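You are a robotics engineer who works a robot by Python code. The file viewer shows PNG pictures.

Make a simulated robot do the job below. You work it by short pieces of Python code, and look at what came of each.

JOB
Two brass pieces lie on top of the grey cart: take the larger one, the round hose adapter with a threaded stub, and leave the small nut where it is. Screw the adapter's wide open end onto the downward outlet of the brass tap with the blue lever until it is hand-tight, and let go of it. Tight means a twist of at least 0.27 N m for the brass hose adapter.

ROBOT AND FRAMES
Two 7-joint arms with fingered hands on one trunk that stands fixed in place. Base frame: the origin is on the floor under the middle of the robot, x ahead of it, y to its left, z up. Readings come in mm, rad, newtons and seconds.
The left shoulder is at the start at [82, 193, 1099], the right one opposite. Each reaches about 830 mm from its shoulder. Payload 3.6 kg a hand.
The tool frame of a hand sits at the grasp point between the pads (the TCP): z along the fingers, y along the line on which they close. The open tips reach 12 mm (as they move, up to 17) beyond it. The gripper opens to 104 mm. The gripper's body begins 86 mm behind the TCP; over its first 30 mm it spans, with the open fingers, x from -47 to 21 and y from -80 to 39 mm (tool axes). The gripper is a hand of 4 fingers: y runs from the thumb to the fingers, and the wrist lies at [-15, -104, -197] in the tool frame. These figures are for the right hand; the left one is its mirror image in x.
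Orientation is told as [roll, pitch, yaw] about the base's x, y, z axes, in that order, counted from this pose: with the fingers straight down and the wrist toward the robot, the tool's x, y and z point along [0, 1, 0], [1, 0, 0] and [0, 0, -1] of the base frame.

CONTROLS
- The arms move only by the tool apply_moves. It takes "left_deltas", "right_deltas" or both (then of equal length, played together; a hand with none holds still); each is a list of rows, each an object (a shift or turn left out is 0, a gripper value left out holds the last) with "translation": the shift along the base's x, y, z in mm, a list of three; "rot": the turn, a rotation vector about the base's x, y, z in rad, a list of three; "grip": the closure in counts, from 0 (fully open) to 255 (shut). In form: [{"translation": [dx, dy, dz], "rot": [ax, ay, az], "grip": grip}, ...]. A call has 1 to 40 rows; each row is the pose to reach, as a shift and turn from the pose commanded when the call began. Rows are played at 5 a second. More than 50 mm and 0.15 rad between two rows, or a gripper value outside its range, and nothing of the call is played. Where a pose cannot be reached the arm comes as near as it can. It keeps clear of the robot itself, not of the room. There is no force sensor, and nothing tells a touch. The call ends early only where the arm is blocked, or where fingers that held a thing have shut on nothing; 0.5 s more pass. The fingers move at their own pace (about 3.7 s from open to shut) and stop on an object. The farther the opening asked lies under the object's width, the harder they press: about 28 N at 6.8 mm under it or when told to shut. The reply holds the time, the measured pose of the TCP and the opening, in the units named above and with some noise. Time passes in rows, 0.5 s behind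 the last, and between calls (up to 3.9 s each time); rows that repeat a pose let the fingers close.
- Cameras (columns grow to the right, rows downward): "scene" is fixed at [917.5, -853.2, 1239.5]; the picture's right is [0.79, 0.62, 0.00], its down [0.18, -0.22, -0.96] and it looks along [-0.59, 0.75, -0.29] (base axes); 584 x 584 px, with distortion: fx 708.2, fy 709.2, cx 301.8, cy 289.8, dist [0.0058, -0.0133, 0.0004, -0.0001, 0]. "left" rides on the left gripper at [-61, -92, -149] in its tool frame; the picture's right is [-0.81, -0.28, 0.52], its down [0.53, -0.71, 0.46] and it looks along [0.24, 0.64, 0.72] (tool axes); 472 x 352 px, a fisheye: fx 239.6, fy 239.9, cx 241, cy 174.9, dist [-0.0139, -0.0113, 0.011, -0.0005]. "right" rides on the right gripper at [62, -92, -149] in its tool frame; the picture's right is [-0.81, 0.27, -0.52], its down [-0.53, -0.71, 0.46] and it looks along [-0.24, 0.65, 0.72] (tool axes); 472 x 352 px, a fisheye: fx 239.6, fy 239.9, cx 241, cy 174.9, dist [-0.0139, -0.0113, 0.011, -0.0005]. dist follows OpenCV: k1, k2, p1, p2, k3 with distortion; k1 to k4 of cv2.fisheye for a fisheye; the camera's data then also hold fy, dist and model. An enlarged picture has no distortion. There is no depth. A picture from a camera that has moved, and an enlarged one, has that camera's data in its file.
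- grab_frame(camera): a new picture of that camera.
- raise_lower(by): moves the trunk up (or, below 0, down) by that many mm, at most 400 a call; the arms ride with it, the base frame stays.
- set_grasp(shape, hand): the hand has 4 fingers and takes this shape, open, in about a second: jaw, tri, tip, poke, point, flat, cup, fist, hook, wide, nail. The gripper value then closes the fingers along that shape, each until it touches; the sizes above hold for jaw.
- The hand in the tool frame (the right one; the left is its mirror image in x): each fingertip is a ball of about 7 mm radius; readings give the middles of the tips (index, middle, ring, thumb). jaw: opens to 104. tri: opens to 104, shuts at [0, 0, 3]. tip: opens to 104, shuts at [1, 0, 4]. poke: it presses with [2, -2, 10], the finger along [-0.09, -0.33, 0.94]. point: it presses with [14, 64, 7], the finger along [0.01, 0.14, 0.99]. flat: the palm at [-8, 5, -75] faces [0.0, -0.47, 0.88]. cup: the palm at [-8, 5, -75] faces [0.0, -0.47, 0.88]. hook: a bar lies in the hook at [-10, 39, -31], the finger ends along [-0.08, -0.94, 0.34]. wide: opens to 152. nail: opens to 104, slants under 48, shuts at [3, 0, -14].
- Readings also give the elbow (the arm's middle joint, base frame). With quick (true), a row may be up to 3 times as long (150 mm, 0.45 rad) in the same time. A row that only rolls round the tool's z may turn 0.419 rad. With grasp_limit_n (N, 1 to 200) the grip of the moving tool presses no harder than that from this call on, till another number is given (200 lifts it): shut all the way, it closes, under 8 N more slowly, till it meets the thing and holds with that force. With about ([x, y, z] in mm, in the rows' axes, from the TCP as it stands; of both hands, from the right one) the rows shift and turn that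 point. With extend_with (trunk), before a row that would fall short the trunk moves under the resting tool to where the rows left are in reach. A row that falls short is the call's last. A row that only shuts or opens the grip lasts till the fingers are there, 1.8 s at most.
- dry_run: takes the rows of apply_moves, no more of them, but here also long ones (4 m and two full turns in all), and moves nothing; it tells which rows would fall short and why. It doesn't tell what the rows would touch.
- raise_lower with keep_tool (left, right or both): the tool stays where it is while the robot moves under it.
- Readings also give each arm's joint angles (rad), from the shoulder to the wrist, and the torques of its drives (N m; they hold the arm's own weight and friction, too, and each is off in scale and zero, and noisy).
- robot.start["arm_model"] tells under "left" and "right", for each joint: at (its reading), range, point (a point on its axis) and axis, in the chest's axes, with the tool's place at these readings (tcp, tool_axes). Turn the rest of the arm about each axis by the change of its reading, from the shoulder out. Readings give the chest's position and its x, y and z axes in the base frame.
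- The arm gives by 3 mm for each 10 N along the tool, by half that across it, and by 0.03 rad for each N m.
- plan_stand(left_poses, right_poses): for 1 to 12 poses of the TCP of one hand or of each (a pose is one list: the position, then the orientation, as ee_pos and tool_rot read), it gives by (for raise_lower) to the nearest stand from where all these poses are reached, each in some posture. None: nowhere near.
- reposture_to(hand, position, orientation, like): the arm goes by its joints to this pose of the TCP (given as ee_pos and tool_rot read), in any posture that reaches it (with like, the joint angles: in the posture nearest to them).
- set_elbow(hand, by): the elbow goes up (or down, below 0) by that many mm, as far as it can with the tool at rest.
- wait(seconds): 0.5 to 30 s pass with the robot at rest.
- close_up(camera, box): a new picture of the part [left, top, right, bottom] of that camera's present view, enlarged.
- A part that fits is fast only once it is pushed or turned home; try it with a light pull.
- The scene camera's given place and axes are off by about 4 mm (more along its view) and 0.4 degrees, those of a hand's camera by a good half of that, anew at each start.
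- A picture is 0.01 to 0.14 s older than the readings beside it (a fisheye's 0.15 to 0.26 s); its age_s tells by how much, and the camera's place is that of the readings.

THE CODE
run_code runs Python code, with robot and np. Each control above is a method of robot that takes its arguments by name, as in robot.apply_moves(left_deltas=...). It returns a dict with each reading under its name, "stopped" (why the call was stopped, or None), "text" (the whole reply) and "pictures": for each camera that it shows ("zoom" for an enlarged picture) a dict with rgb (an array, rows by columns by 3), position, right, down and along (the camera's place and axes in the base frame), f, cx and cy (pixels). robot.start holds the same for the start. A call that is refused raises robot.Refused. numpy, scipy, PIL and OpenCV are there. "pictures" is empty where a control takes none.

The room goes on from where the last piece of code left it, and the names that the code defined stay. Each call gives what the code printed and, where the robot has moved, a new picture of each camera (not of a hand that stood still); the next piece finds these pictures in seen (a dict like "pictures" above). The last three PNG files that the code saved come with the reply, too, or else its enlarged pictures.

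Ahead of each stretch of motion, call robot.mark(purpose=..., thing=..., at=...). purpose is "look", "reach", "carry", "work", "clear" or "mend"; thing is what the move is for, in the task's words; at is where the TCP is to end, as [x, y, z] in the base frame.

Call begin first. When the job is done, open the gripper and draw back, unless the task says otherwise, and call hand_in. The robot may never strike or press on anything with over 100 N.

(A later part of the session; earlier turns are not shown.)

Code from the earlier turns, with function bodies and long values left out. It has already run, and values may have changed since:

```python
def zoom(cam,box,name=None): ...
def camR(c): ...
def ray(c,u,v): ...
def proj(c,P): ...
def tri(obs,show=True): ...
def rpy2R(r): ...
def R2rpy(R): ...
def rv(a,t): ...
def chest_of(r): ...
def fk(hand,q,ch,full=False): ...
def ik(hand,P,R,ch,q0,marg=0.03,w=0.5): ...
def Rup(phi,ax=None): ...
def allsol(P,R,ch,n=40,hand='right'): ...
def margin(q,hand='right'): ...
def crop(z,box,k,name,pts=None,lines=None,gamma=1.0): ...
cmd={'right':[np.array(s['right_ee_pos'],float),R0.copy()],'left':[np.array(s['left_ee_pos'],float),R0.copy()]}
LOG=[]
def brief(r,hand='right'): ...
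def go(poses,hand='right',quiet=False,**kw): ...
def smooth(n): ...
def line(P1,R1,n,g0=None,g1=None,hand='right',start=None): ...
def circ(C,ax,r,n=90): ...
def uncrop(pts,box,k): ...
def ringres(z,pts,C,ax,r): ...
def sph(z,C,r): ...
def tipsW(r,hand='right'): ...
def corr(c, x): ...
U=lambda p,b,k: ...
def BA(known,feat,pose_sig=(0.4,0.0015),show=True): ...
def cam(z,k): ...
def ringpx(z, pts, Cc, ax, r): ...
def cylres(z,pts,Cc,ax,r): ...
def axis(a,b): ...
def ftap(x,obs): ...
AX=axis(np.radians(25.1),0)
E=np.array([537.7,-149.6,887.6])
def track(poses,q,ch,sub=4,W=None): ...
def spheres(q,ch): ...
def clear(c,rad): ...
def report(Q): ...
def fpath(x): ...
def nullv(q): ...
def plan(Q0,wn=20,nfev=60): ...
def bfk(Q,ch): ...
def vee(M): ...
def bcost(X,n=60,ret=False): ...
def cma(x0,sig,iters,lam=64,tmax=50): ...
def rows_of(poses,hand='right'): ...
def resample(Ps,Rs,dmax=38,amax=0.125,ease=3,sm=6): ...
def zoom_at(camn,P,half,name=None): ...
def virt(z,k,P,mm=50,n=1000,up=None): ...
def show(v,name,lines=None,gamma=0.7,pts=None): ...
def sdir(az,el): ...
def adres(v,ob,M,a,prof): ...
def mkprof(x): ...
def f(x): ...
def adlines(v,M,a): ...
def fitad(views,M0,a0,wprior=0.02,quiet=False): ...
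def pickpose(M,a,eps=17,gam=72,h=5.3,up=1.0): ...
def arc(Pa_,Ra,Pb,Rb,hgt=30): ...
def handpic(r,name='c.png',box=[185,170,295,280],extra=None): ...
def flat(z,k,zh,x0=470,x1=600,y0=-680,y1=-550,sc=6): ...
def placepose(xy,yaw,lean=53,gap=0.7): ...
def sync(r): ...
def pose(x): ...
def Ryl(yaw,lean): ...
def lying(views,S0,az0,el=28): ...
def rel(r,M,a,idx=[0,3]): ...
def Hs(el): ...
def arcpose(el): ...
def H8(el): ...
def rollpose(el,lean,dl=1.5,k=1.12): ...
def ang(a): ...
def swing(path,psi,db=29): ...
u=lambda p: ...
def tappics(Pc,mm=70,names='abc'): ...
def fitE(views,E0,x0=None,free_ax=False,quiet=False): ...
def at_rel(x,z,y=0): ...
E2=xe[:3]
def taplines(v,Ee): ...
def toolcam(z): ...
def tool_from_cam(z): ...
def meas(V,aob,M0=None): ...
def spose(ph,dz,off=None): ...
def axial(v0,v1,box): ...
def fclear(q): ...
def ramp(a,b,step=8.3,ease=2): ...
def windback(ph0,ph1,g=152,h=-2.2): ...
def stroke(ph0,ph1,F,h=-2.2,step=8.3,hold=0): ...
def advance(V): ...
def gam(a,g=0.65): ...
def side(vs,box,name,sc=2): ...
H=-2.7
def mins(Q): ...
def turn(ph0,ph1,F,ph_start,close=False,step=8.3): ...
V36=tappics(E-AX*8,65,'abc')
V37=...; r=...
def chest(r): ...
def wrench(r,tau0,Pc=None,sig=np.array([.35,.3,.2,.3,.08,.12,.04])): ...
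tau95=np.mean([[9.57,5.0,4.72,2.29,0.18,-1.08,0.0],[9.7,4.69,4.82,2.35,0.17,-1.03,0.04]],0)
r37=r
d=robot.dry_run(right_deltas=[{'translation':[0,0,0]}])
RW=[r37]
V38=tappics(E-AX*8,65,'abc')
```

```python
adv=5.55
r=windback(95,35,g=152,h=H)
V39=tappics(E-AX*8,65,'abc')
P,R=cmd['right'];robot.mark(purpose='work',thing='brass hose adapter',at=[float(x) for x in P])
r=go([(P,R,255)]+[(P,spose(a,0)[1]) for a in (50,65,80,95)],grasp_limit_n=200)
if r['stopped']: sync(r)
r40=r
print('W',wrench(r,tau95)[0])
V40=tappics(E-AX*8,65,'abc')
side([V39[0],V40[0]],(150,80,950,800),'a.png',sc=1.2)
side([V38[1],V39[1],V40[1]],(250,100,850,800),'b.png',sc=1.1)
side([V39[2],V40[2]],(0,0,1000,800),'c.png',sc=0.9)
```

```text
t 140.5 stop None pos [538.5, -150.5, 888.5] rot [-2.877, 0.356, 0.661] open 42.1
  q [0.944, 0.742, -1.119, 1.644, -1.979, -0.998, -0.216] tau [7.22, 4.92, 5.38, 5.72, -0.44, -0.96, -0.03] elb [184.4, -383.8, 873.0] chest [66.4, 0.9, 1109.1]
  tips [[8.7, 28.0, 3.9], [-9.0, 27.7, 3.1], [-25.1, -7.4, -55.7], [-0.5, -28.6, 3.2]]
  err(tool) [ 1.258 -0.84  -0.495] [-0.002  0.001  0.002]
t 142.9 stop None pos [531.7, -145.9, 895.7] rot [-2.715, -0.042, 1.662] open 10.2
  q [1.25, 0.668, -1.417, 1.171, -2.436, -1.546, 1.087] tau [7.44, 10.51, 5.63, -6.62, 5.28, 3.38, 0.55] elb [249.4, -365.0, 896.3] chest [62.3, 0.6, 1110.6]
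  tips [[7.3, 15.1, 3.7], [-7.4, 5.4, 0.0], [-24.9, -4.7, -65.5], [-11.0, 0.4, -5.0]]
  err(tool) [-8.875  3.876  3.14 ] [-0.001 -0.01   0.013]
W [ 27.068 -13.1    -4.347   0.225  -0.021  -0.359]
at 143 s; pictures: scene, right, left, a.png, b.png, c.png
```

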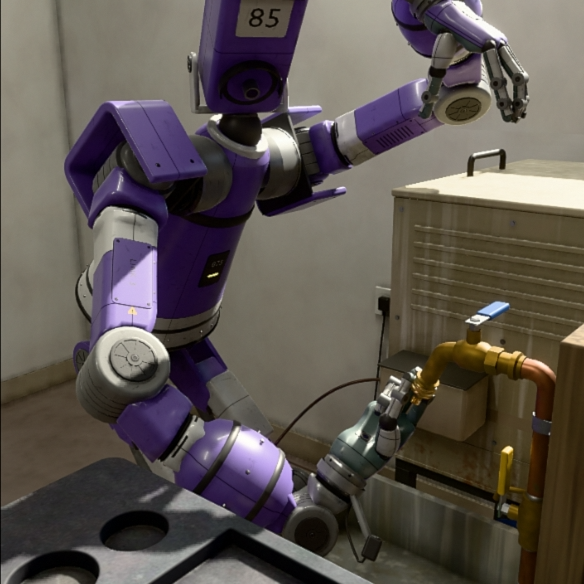

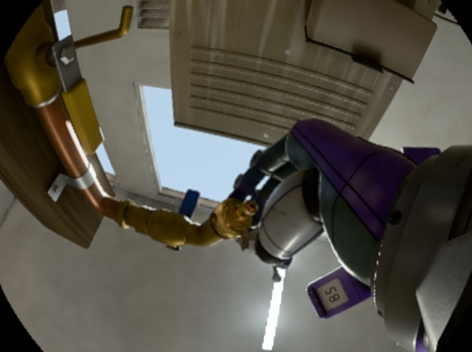

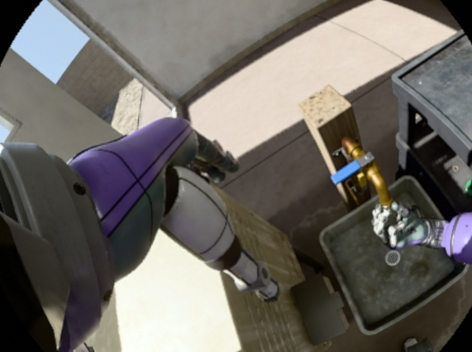

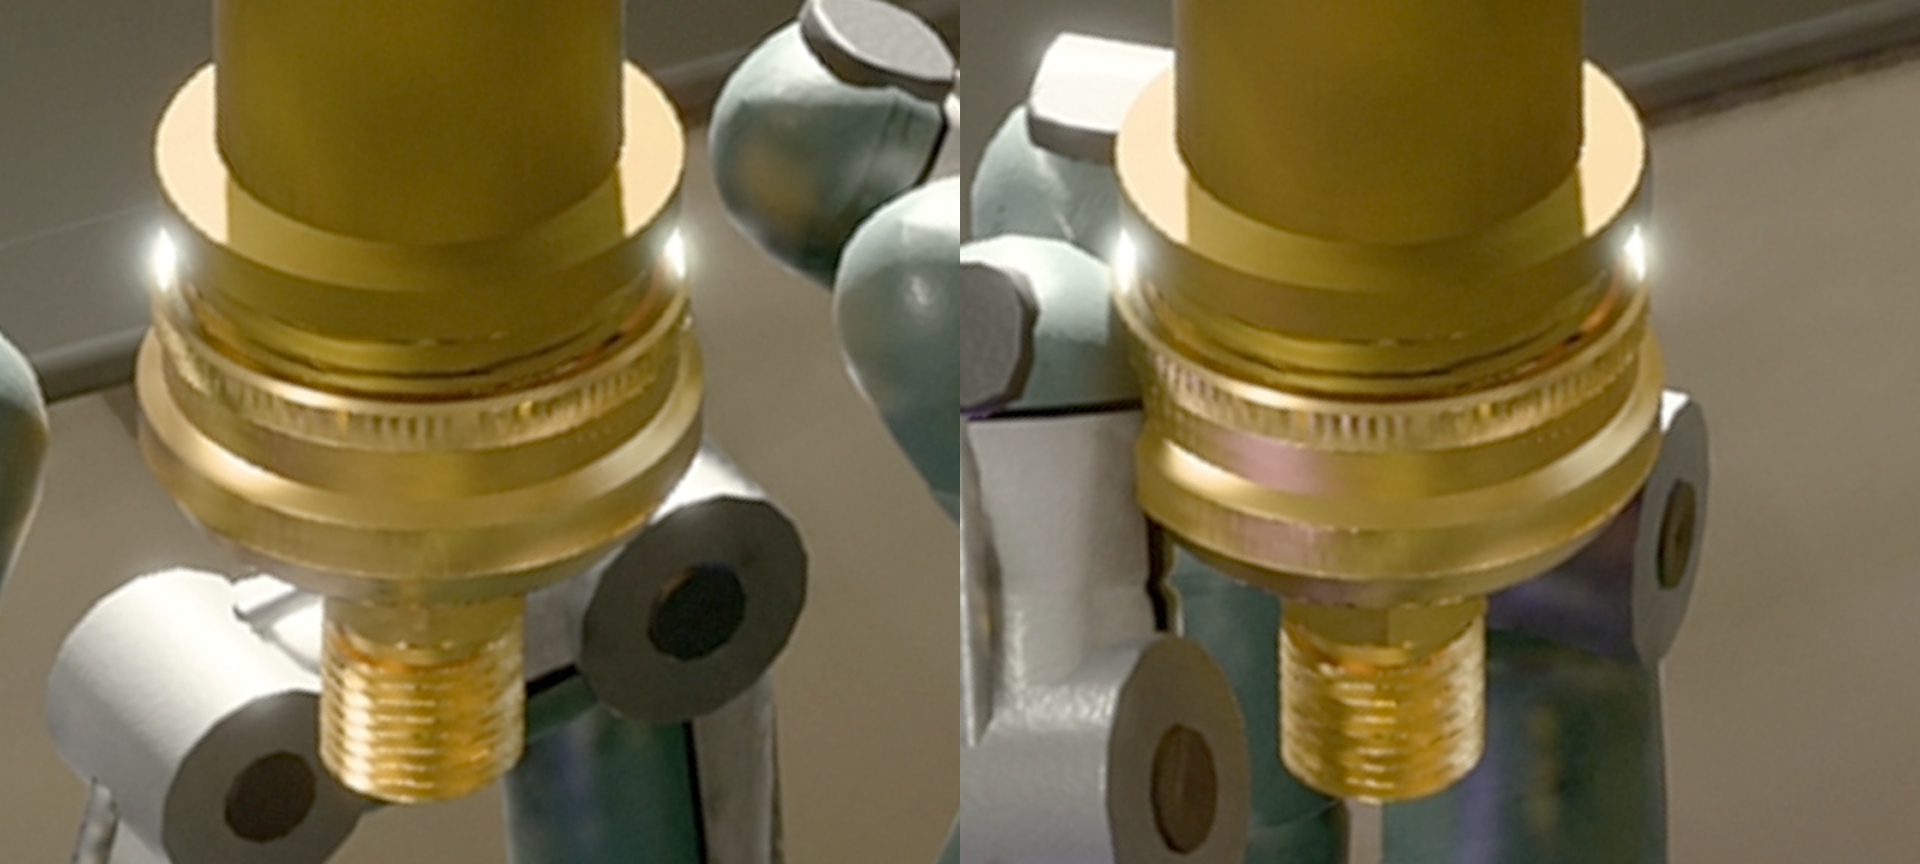

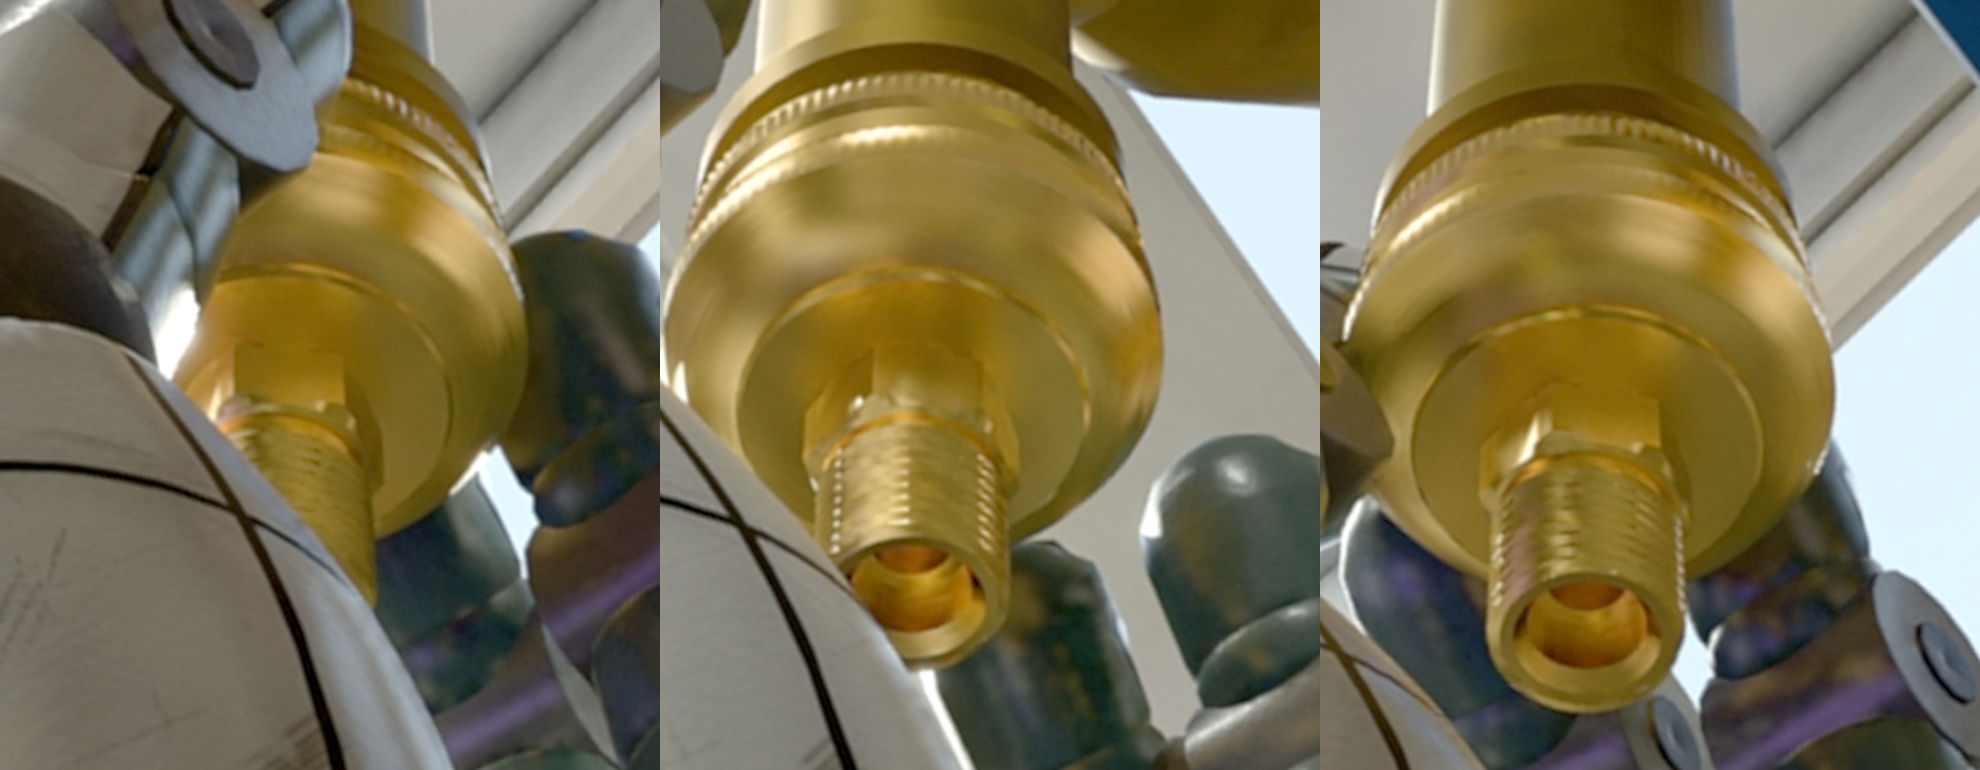

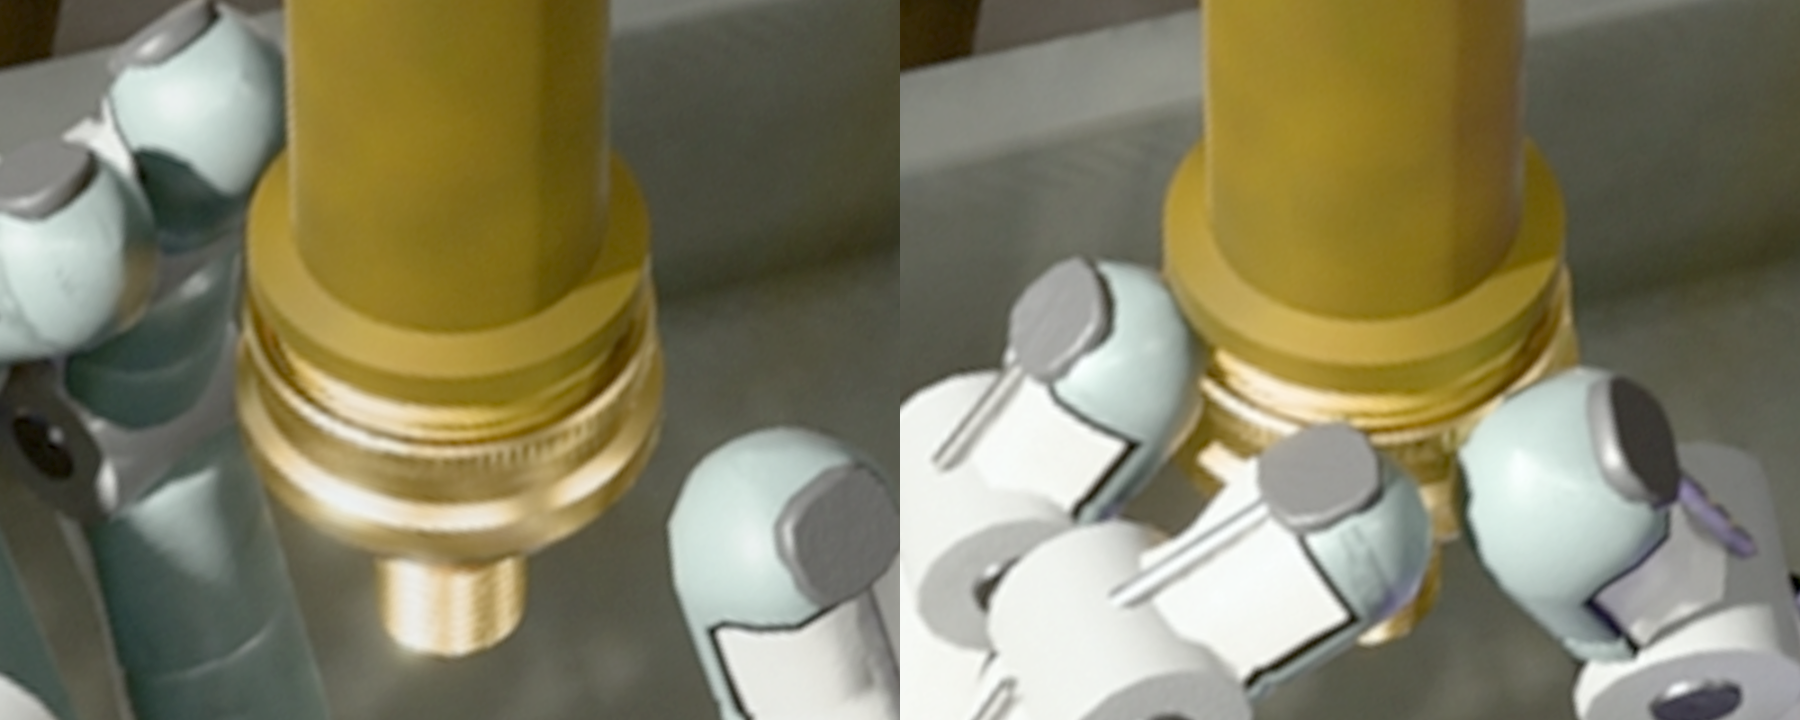

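```python
P,R=cmd['right'];robot.mark(purpose='mend',thing='brass hose adapter',at=[float(x) for x in spose(60,adv+H)[0]])
r=go([(P,R,152)]);r41=r
print('W',wrench(r,tau95)[0])
r=go([spose(a,adv+H) for a in ramp(95,60)]);r42=r
V41=tappics(E-AX*8,65,'abc')
side([V36[0],V39[0],V40[0],V41[0]],(380,390,620,760),'a.png',sc=2)
side([V39[1],V40[1],V41[1]],(250,100,850,800),'b.png',sc=1.1)
```

```text
t 144.4 stop None pos [537.7, -149.3, 889.0] rot [-2.706, -0.036, 1.65] open 42.8
  q [1.25, 0.658, -1.417, 1.141, -2.433, -1.552, 1.094] tau [9.48, 5.07, 5.18, 2.74, 0.32, -0.87, 0.01] elb [251.8, -360.1, 897.3] chest [65.3, 0.1, 1109.2]
  tips [[9.1, 27.8, 3.7], [-7.2, 27.5, 4.0], [-25.4, -7.2, -54.7], [-0.3, -29.8, 3.0]]
  err(tool) [-0.927 -0.232 -0.382] [-0.001 -0.001 -0.   ]
W [ 0.248  0.044  0.708  0.02   0.086 -0.084]
t 146.3 stop None pos [538.2, -149.9, 888.7] rot [-2.76, 0.21, 1.088] open 42.7
  q [1.098, 0.775, -1.281, 1.494, -2.215, -1.15, 0.382] tau [8.59, 6.4, 5.61, 4.55, -0.17, -1.23, 0.02] elb [209.6, -394.6, 892.0] chest [65.6, 0.0, 1108.7]
  tips [[9.1, 27.8, 3.7], [-7.2, 27.5, 4.0], [-25.4, -7.2, -54.7], [0.0, -28.2, 2.9]]
  err(tool) [ 0.401 -0.735 -0.441] [ 0.004 -0.004  0.   ]
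at 146 s; pictures: scene, right, left, c.png, a.png, b.png
```

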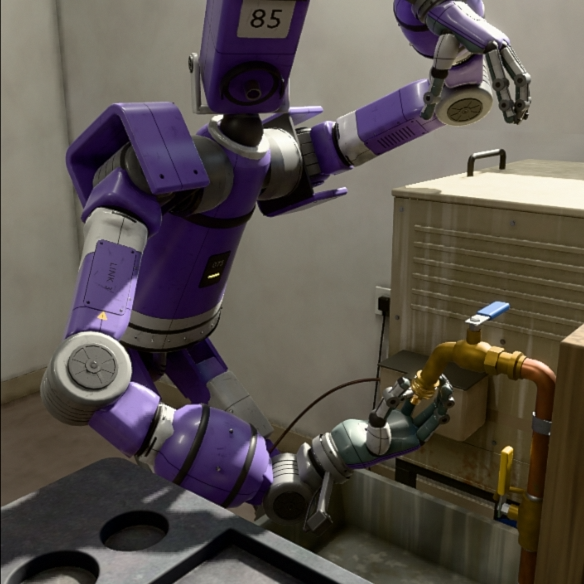

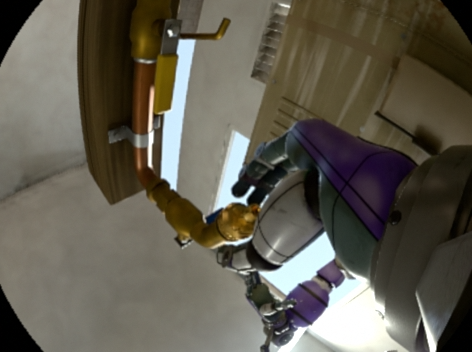

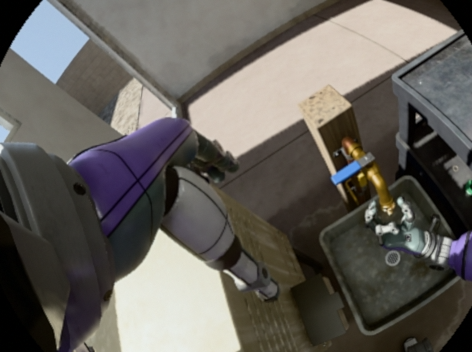

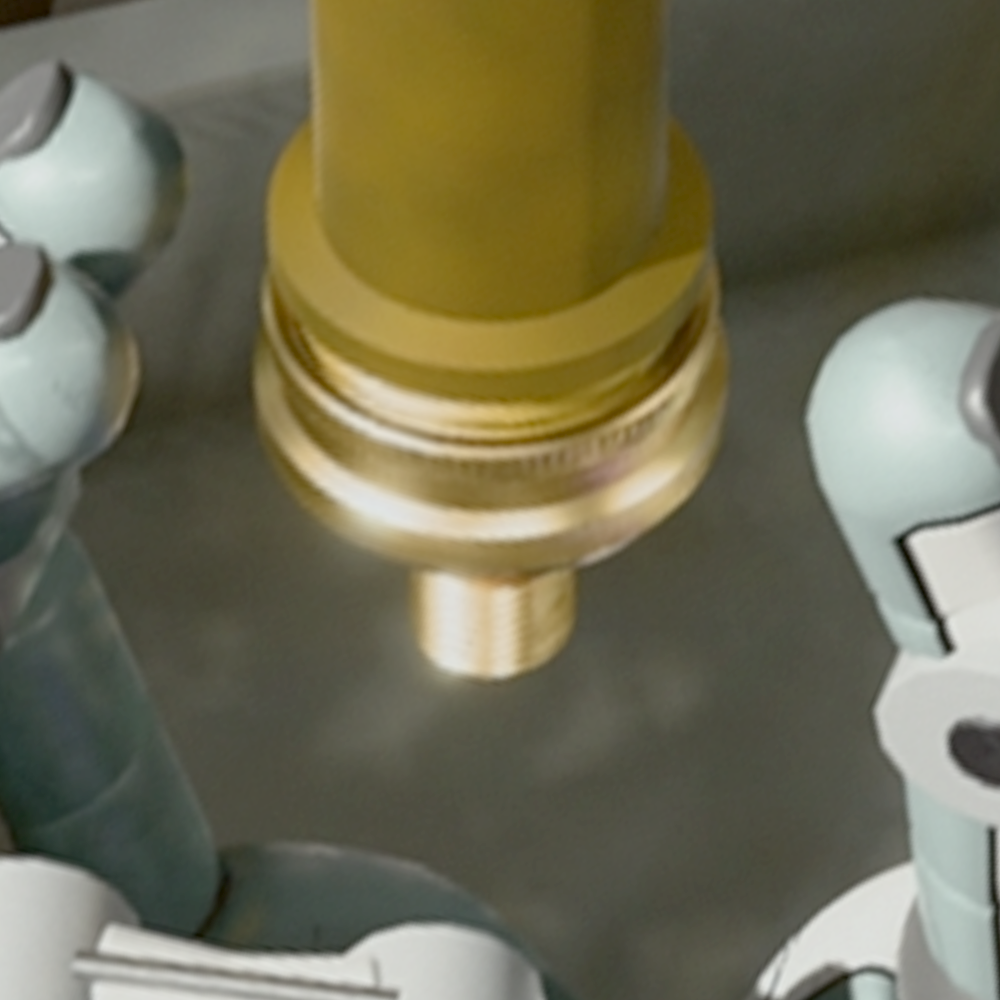

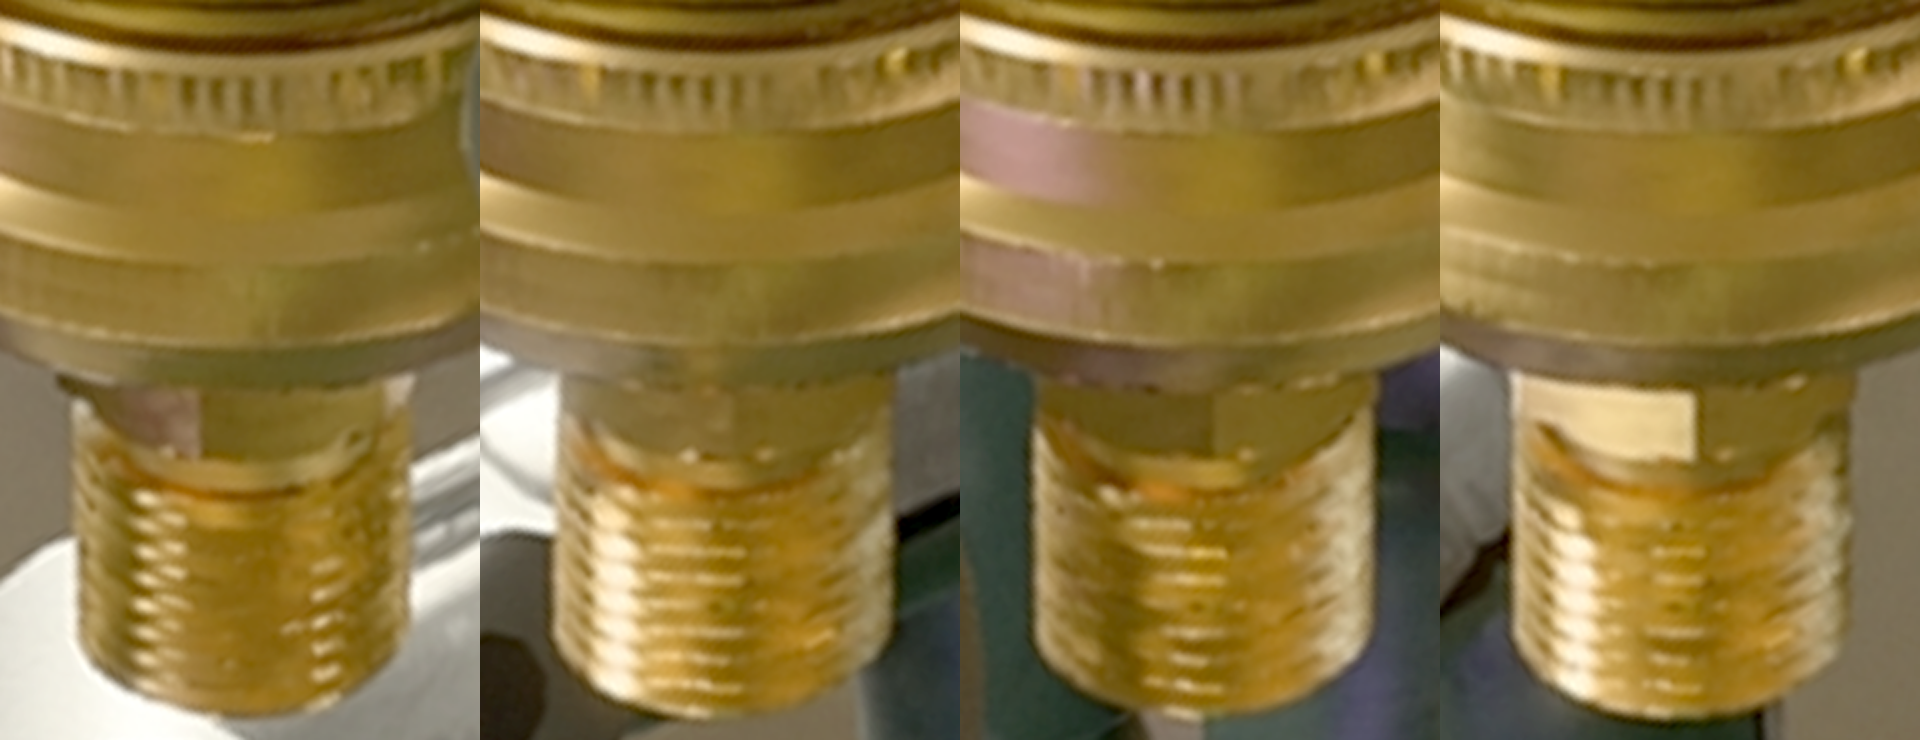

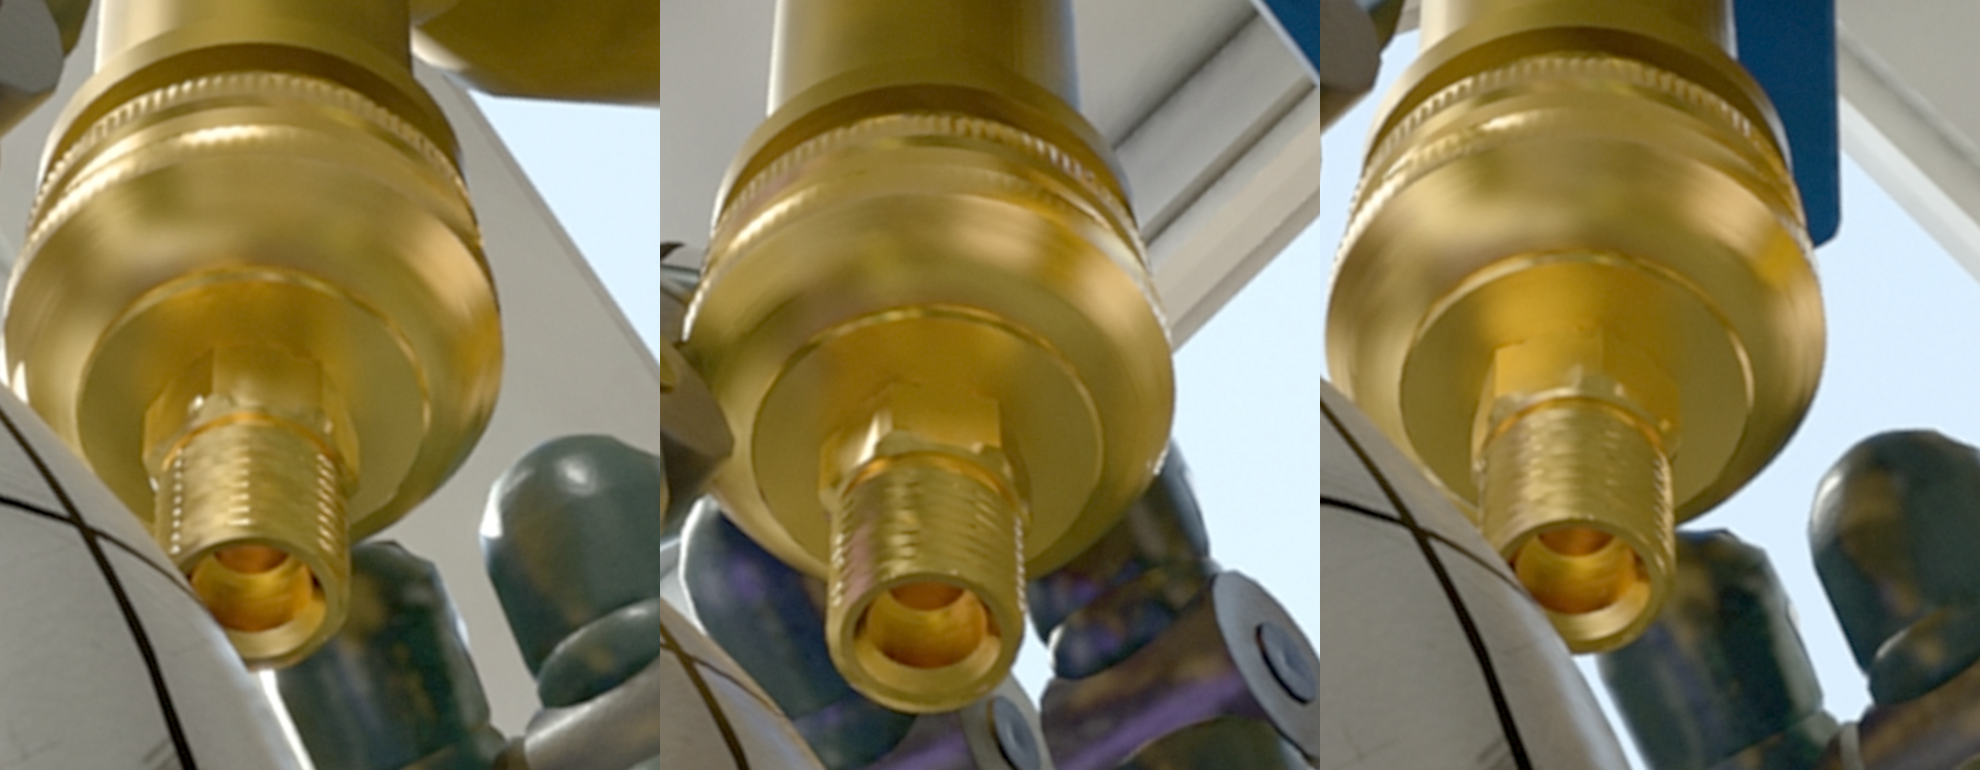

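```python
P,R=cmd['right'];robot.mark(purpose='work',thing='brass hose adapter',at=[float(x) for x in P])
r=go([(P,R,255)],grasp_limit_n=14);r43=r
print('W',wrench(r,np.array(r42['right_joint torques']))[0])
r=go([(P,spose(a,0)[1]) for a in (77.5,95)]);r44=r
if r['stopped']: sync(r)
print('W',wrench(r,tau95)[0])
V42=tappics(E-AX*8,65,'abc')
for i in range(2):
    rr=robot.wait(seconds=0.5);brief(rr);print('  W',wrench(rr,tau95)[0])
V43=tappics(E-AX*8,65,'abc')
side([V42[0],V43[0]],(150,80,950,800),'a.png',sc=1.2)
side([V42[1],V43[1]],(150,0,950,800),'b.png',sc=1.1)
side([V42[2],V43[2]],(0,0,1000,800),'c.png',sc=0.9)
```

```text
t 148.0 stop None pos [538.0, -148.4, 890.1] rot [-2.761, 0.209, 1.09] open 22.8
  q [1.098, 0.777, -1.281, 1.496, -2.217, -1.148, 0.384] tau [7.48, 6.77, 4.78, 3.45, 0.17, -0.73, 0.06] elb [212.8, -392.9, 894.5] chest [65.3, 0.1, 1108.8]
  tips [[8.9, 18.1, 3.1], [-8.0, 16.3, 3.7], [-24.8, -8.2, -60.9], [0.3, -19.4, 3.7]]
  err(tool) [-1.02   0.176  0.742] [ 0.004 -0.005  0.003]
W [ 2.017  0.567 -2.5    0.018  0.001 -0.075]
t 148.9 stop None pos [536.2, -149.8, 891.5] rot [-2.706, -0.033, 1.651] open 19.9
  q [1.255, 0.665, -1.424, 1.154, -2.429, -1.545, 1.086] tau [8.41, 4.13, 4.33, 1.47, 0.5, 0.11, 0.25] elb [252.5, -362.8, 898.7] chest [64.9, 0.0, 1108.8]
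  tips [[8.9, 16.8, 3.5], [-9.3, 15.0, 4.5], [-24.3, -5.2, -65.3], [-5.4, -18.4, 2.0]]
  err(tool) [-3.072 -0.471  1.246] [-0.004 -0.001 -0.001]
W [ 5.32   1.122 -1.47   0.112  0.007  0.015]
t 149.4 stop None pos [535.8, -149.8, 892.0] rot [-2.711, -0.032, 1.649] open 19.9
  q [1.255, 0.665, -1.422, 1.155, -2.429, -1.545, 1.084] tau [8.22, 4.71, 4.2, 1.54, 0.66, 0.67, 0.32] elb [250.4, -359.8, 896.9] chest [64.5, -0.8, 1110.8]
  tips [[9.1, 16.4, 2.5], [-8.7, 13.8, 4.1], [-24.1, -4.2, -65.3], [-4.9, -18.7, 2.5]]
  err(tool) [-3.644 -0.421  1.529] [-0.004 -0.006 -0.003]
  W [ 6.985  0.991 -1.623  0.027  0.109 -0.052]
t 149.9 stop None pos [535.1, -150.1, 891.7] rot [-2.711, -0.032, 1.647] open 19.9
  q [1.255, 0.665, -1.422, 1.155, -2.429, -1.545, 1.082] tau [8.27, 4.89, 4.07, 1.55, 0.69, 0.89, 0.39] elb [252.8, -362.2, 897.3] chest [64.4, -0.8, 1110.8]
  tips [[9.1, 16.4, 2.5], [-8.7, 13.8, 4.1], [-24.1, -4.2, -65.3], [-4.2, -18.7, 3.3]]
  err(tool) [-4.175 -0.676  0.96 ] [-0.003 -0.006 -0.005]
  W [ 7.773  1.005 -1.676 -0.03   0.141 -0.025]
at 150 s; pictures: scene, right, a.png, b.png, c.png
```

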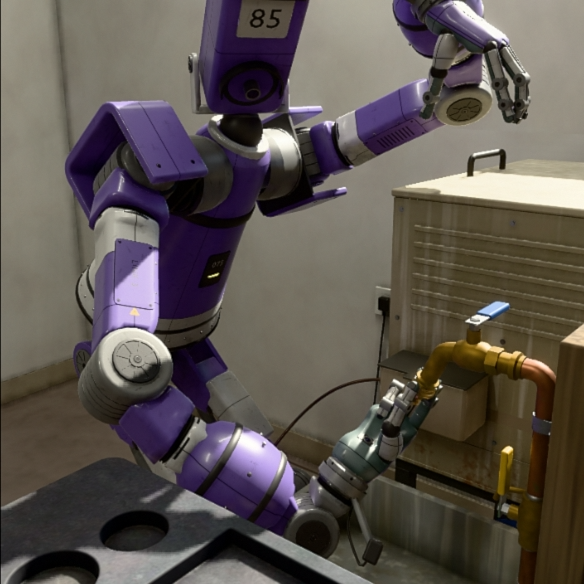

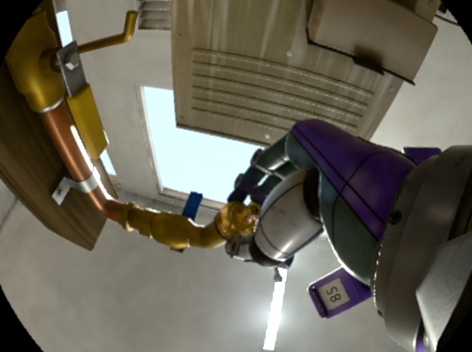

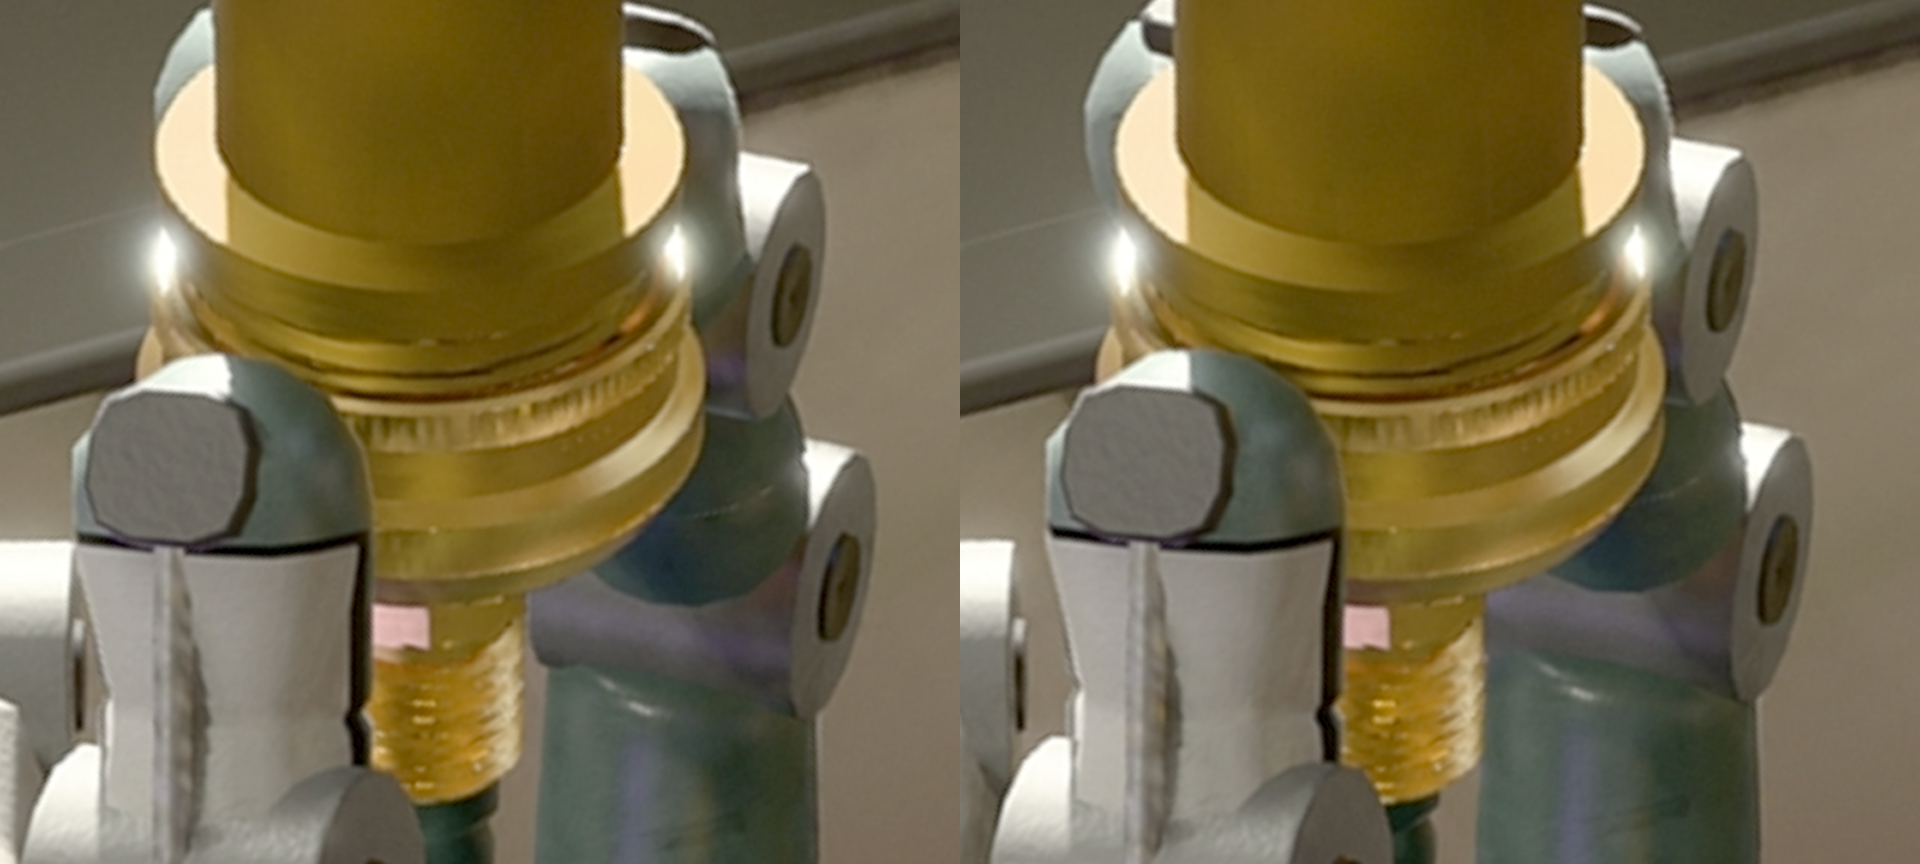

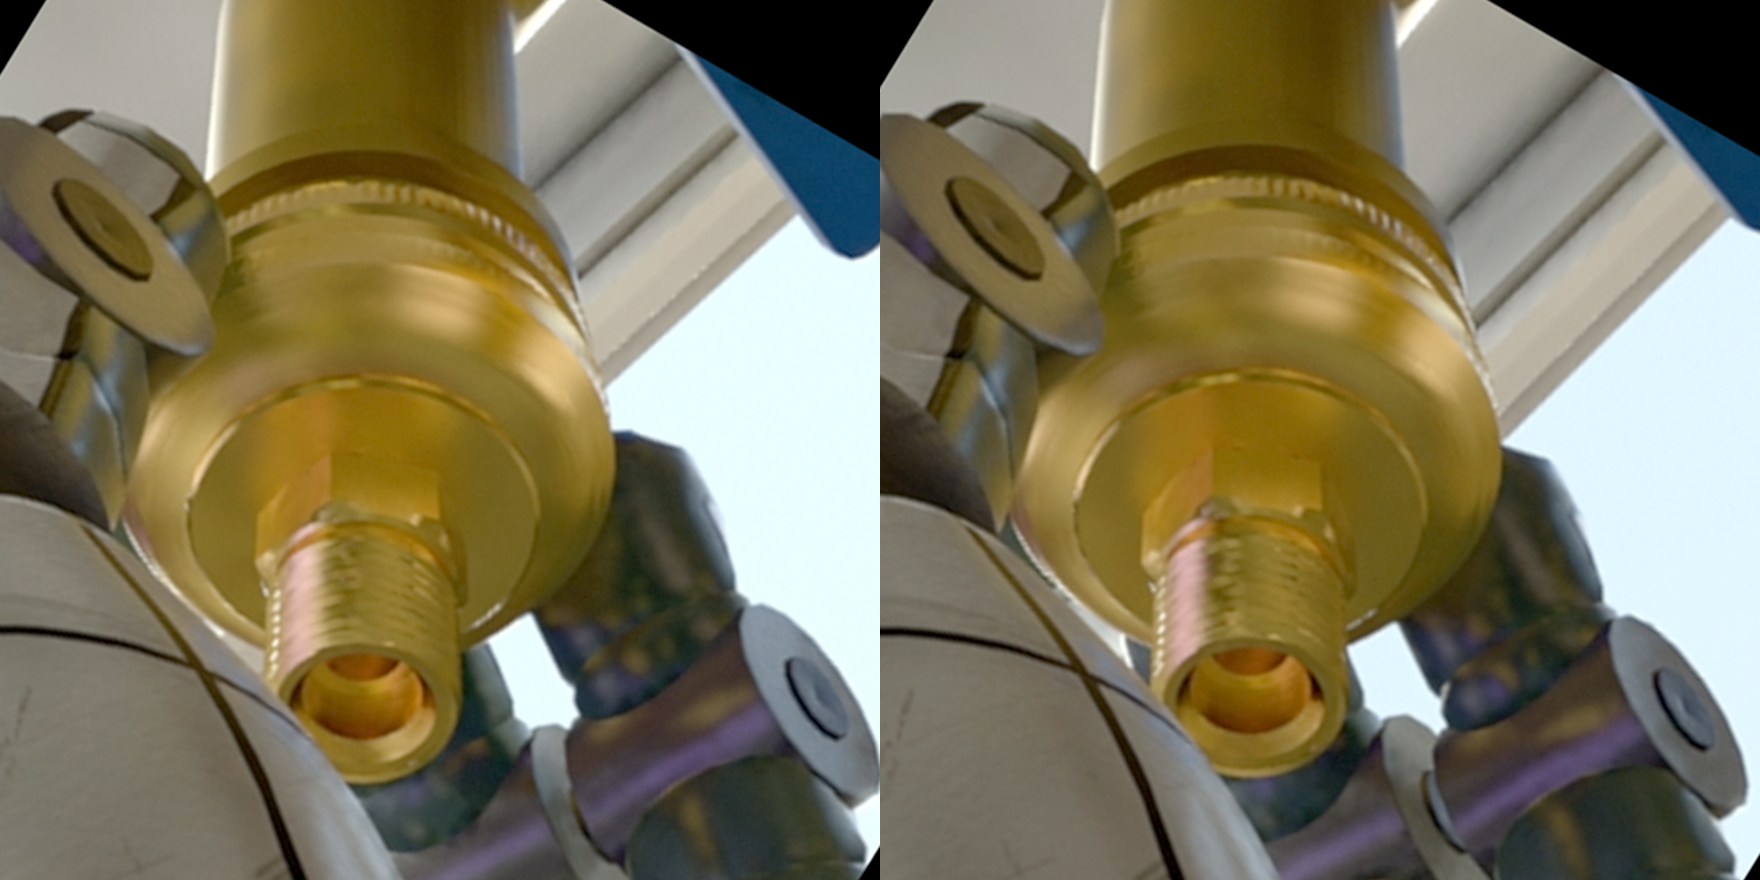

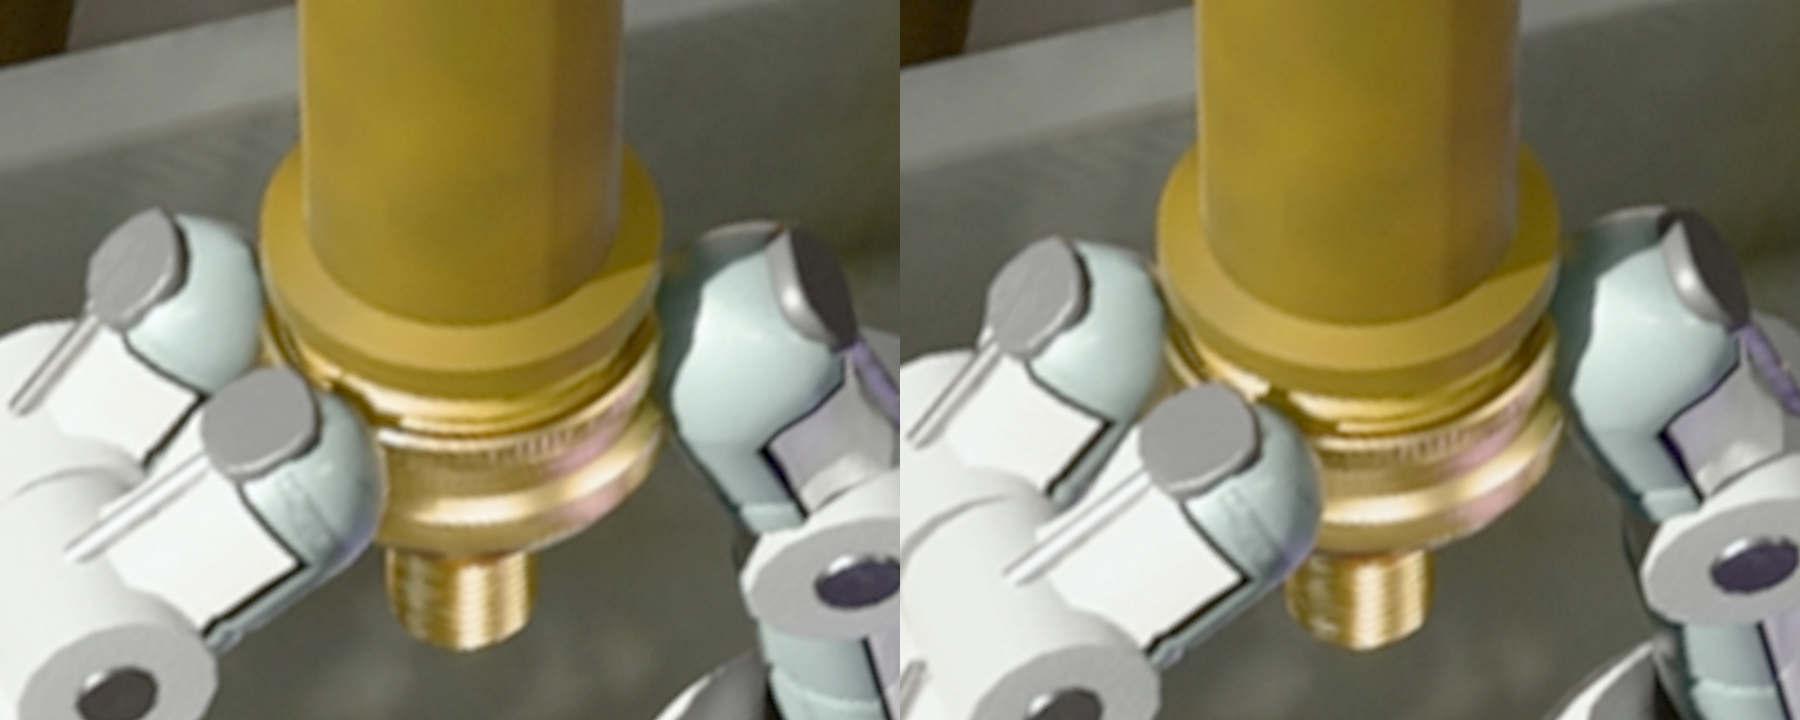

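```python
for i,(rr,Pc_,Rc_) in enumerate(LOG):
    T=np.array(rr['right_fingertips']);Rm=rpy2R(rr['right_tool_rot']);Pm=np.array(rr['right_ee_pos'])
    W_=Pm+T@Rm.T-E2;ax_=W_@AX;rad_=np.linalg.norm(W_-np.outer(ax_,AX),axis=1)
    near=np.linalg.norm(Pm-E2)<30
    print(i,rr['time'],rr['right_shape'],'open',rr['right_opening'],'d',round(np.linalg.norm(T[0]-T[3]),1),'ring',T[2,2],'mid',T[1,2],'z',Pm[2],(rad_[[0,1,3]].round(1),ax_[[0,1,3]].round(1)) if near else '')
```

```text
0 3.8 tri open 64.8 d 81.4 ring -54.8 mid 4.0 z 905.4 
1 5.5 tri open 42.2 d 59.7 ring -54.8 mid 4.9 z 837.0 
2 7.2 tri open 20.2 d 35.1 ring -59.3 mid 3.3 z 835.6 
3 8.8 tri open 0.2 d 15.7 ring -55.5 mid 4.7 z 923.7 
4 17.1 tip open 41.0 d 51.6 ring -56.5 mid -48.2 z 874.7 
5 18.4 tip open 44.3 d 59.8 ring -55.1 mid -46.4 z 847.2 
6 20.1 tip open 26.7 d 38.0 ring -59.7 mid -50.9 z 844.9 
7 21.3 tip open 26.8 d 38.9 ring -60.7 mid -53.6 z 857.5 
8 25.6 tip open 14.1 d 27.1 ring -55.0 mid -46.9 z 850.4 
9 29.9 tip open 21.6 d 38.6 ring -55.7 mid -47.2 z 860.4 
10 31.6 tip open 22.0 d 36.8 ring -55.7 mid -47.2 z 836.3 
11 33.7 tip open 0.0 d 18.6 ring -63.0 mid -55.4 z 837.2 
12 35.9 tip open 0.0 d 11.2 ring -63.4 mid -54.9 z 852.1 
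13 38.8 tip open 37.1 d 54.2 ring -55.0 mid -46.9 z 841.1 
14 39.8 tip open 27.2 d 42.1 ring -58.2 mid -50.1 z 841.0 
15 43.0 tip open 27.5 d 41.5 ring -58.2 mid -51.7 z 842.7 
16 45.0 tip open 27.5 d 41.5 ring -58.2 mid -51.7 z 841.9 
17 46.6 tip open 27.4 d 39.9 ring -61.0 mid -53.4 z 862.9 
18 52.4 tip open 25.6 d 40.2 ring -61.0 mid -53.4 z 957.7 
19 58.2 tip open 27.4 d 40.2 ring -61.0 mid -53.4 z 858.8 
20 61.9 tip open 27.5 d 39.1 ring -61.0 mid -53.4 z 880.0 (array([19.2,  4.8, 20.5]), array([ -4.8, -62.6,  -6. ]))
21 63.4 tip open 27.1 d 39.1 ring -61.0 mid -53.4 z 882.8 (array([18.8,  7.4, 20.4]), array([ -0.5, -58.3,  -1.7]))
22 64.2 tip open 27.1 d 39.2 ring -61.0 mid -53.4 z 884.2 (array([17.7,  8.4, 21.4]), array([  1.2, -56.6,  -1.3]))
23 65.3 tip open 27.2 d 39.7 ring -61.0 mid -53.4 z 885.2 (array([18.3,  9.5, 21.4]), array([  3.1, -54.8,   0.9]))
24 67.2 tip open 27.1 d 40.0 ring -61.0 mid -53.4 z 886.7 (array([20.1,  8.4, 20. ]), array([  4. , -53.8,   2.5]))
25 69.6 tip open 27.4 d 40.0 ring -61.0 mid -53.4 z 886.9 (array([19.2,  9.6, 20.8]), array([  3.4, -54.4,   1.8]))
26 70.5 tip open 27.2 d 40.0 ring -61.0 mid -53.4 z 886.7 (array([18.4,  9.5, 21.7]), array([  3.2, -54.7,   1.5]))
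27 75.8 tip open 40.5 d 55.9 ring -56.0 mid -48.1 z 885.2 (array([28.9,  9.4, 27. ]), array([  2.6, -49.7,   2.4]))
28 81.9 tip open 25.5 d 40.2 ring -61.9 mid -55.1 z 886.2 (array([19.7,  8.6, 20.6]), array([  3.5, -56.4,   2.2]))
29 88.1 tip open 41.9 d 57.1 ring -55.6 mid -47.8 z 884.7 (array([29.1,  6.7, 28. ]), array([  1.9, -50.6,   0.1]))
30 94.4 tip open 24.2 d 39.8 ring -60.8 mid -54.1 z 886.8 (array([19.6,  8.7, 20.2]), array([  2.8, -54.8,   2.5]))
31 100.9 tip open 41.5 d 57.4 ring -55.5 mid -48.5 z 886.5 (array([29.4, 10.2, 28. ]), array([  3.8, -48.9,   2.3]))
32 107.0 tip open 26.0 d 39.4 ring -65.3 mid -58.6 z 888.8 (array([18.1, 10.5, 21.3]), array([  5.2, -57.1,   4.6]))
33 113.1 tip open 42.5 d 57.1 ring -55.6 mid -47.2 z 887.5 (array([27.6,  9.5, 29.5]), array([  4.4, -47. ,   2.8]))
34 119.5 tip open 26.1 d 36.8 ring -65.6 mid -58.9 z 888.4 (array([17.7,  8. , 19.3]), array([  4. , -57. ,   3.6]))
35 124.0 tip open 81.7 d 96.0 ring -56.5 mid -48.0 z 854.5 
36 127.8 tri open 43.7 d 59.3 ring -55.0 mid 4.1 z 887.9 (array([32.1, 31.4, 27.8]), array([4.9, 5.1, 4.4]))
37 132.2 tri open 20.3 d 36.9 ring -66.2 mid 4.0 z 889.2 (array([18.8, 18.8, 20.2]), array([6.1, 6.1, 5.8]))
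38 135.3 tri open 20.7 d 29.4 ring -66.2 mid 2.3 z 887.5 (array([18.5, 18.9, 19.4]), array([4.8, 4.5, 4.8]))
39 140.5 tri open 42.1 d 57.3 ring -55.7 mid 3.1 z 888.5 (array([29.1, 28.5, 29. ]), array([5.4, 4.6, 4.8]))
40 142.9 tri open 10.2 d 25.0 ring -65.5 mid 0.0 z 895.7 (array([19.9, 19.1, 20.4]), array([9. , 5.1, 0.1]))
41 144.4 tri open 42.8 d 58.4 ring -54.7 mid 4.0 z 889.0 (array([29.5, 29.1, 29.3]), array([5.4, 5.7, 4.7]))
42 146.3 tri open 42.7 d 56.7 ring -54.7 mid 4.0 z 888.7 (array([28.9, 28.1, 28.5]), array([5.5, 5.7, 4.4]))
43 148.0 tri open 22.8 d 38.5 ring -60.9 mid 3.7 z 890.1 (array([20. , 19.4, 18.9]), array([6. , 6.5, 6.4]))
44 148.9 tri open 19.9 d 38.0 ring -65.3 mid 4.5 z 891.5 (array([17.9, 19.8, 20.2]), array([6.8, 7.8, 5.4]))
at 150 s; pictures: none, as the robot has not moved
```

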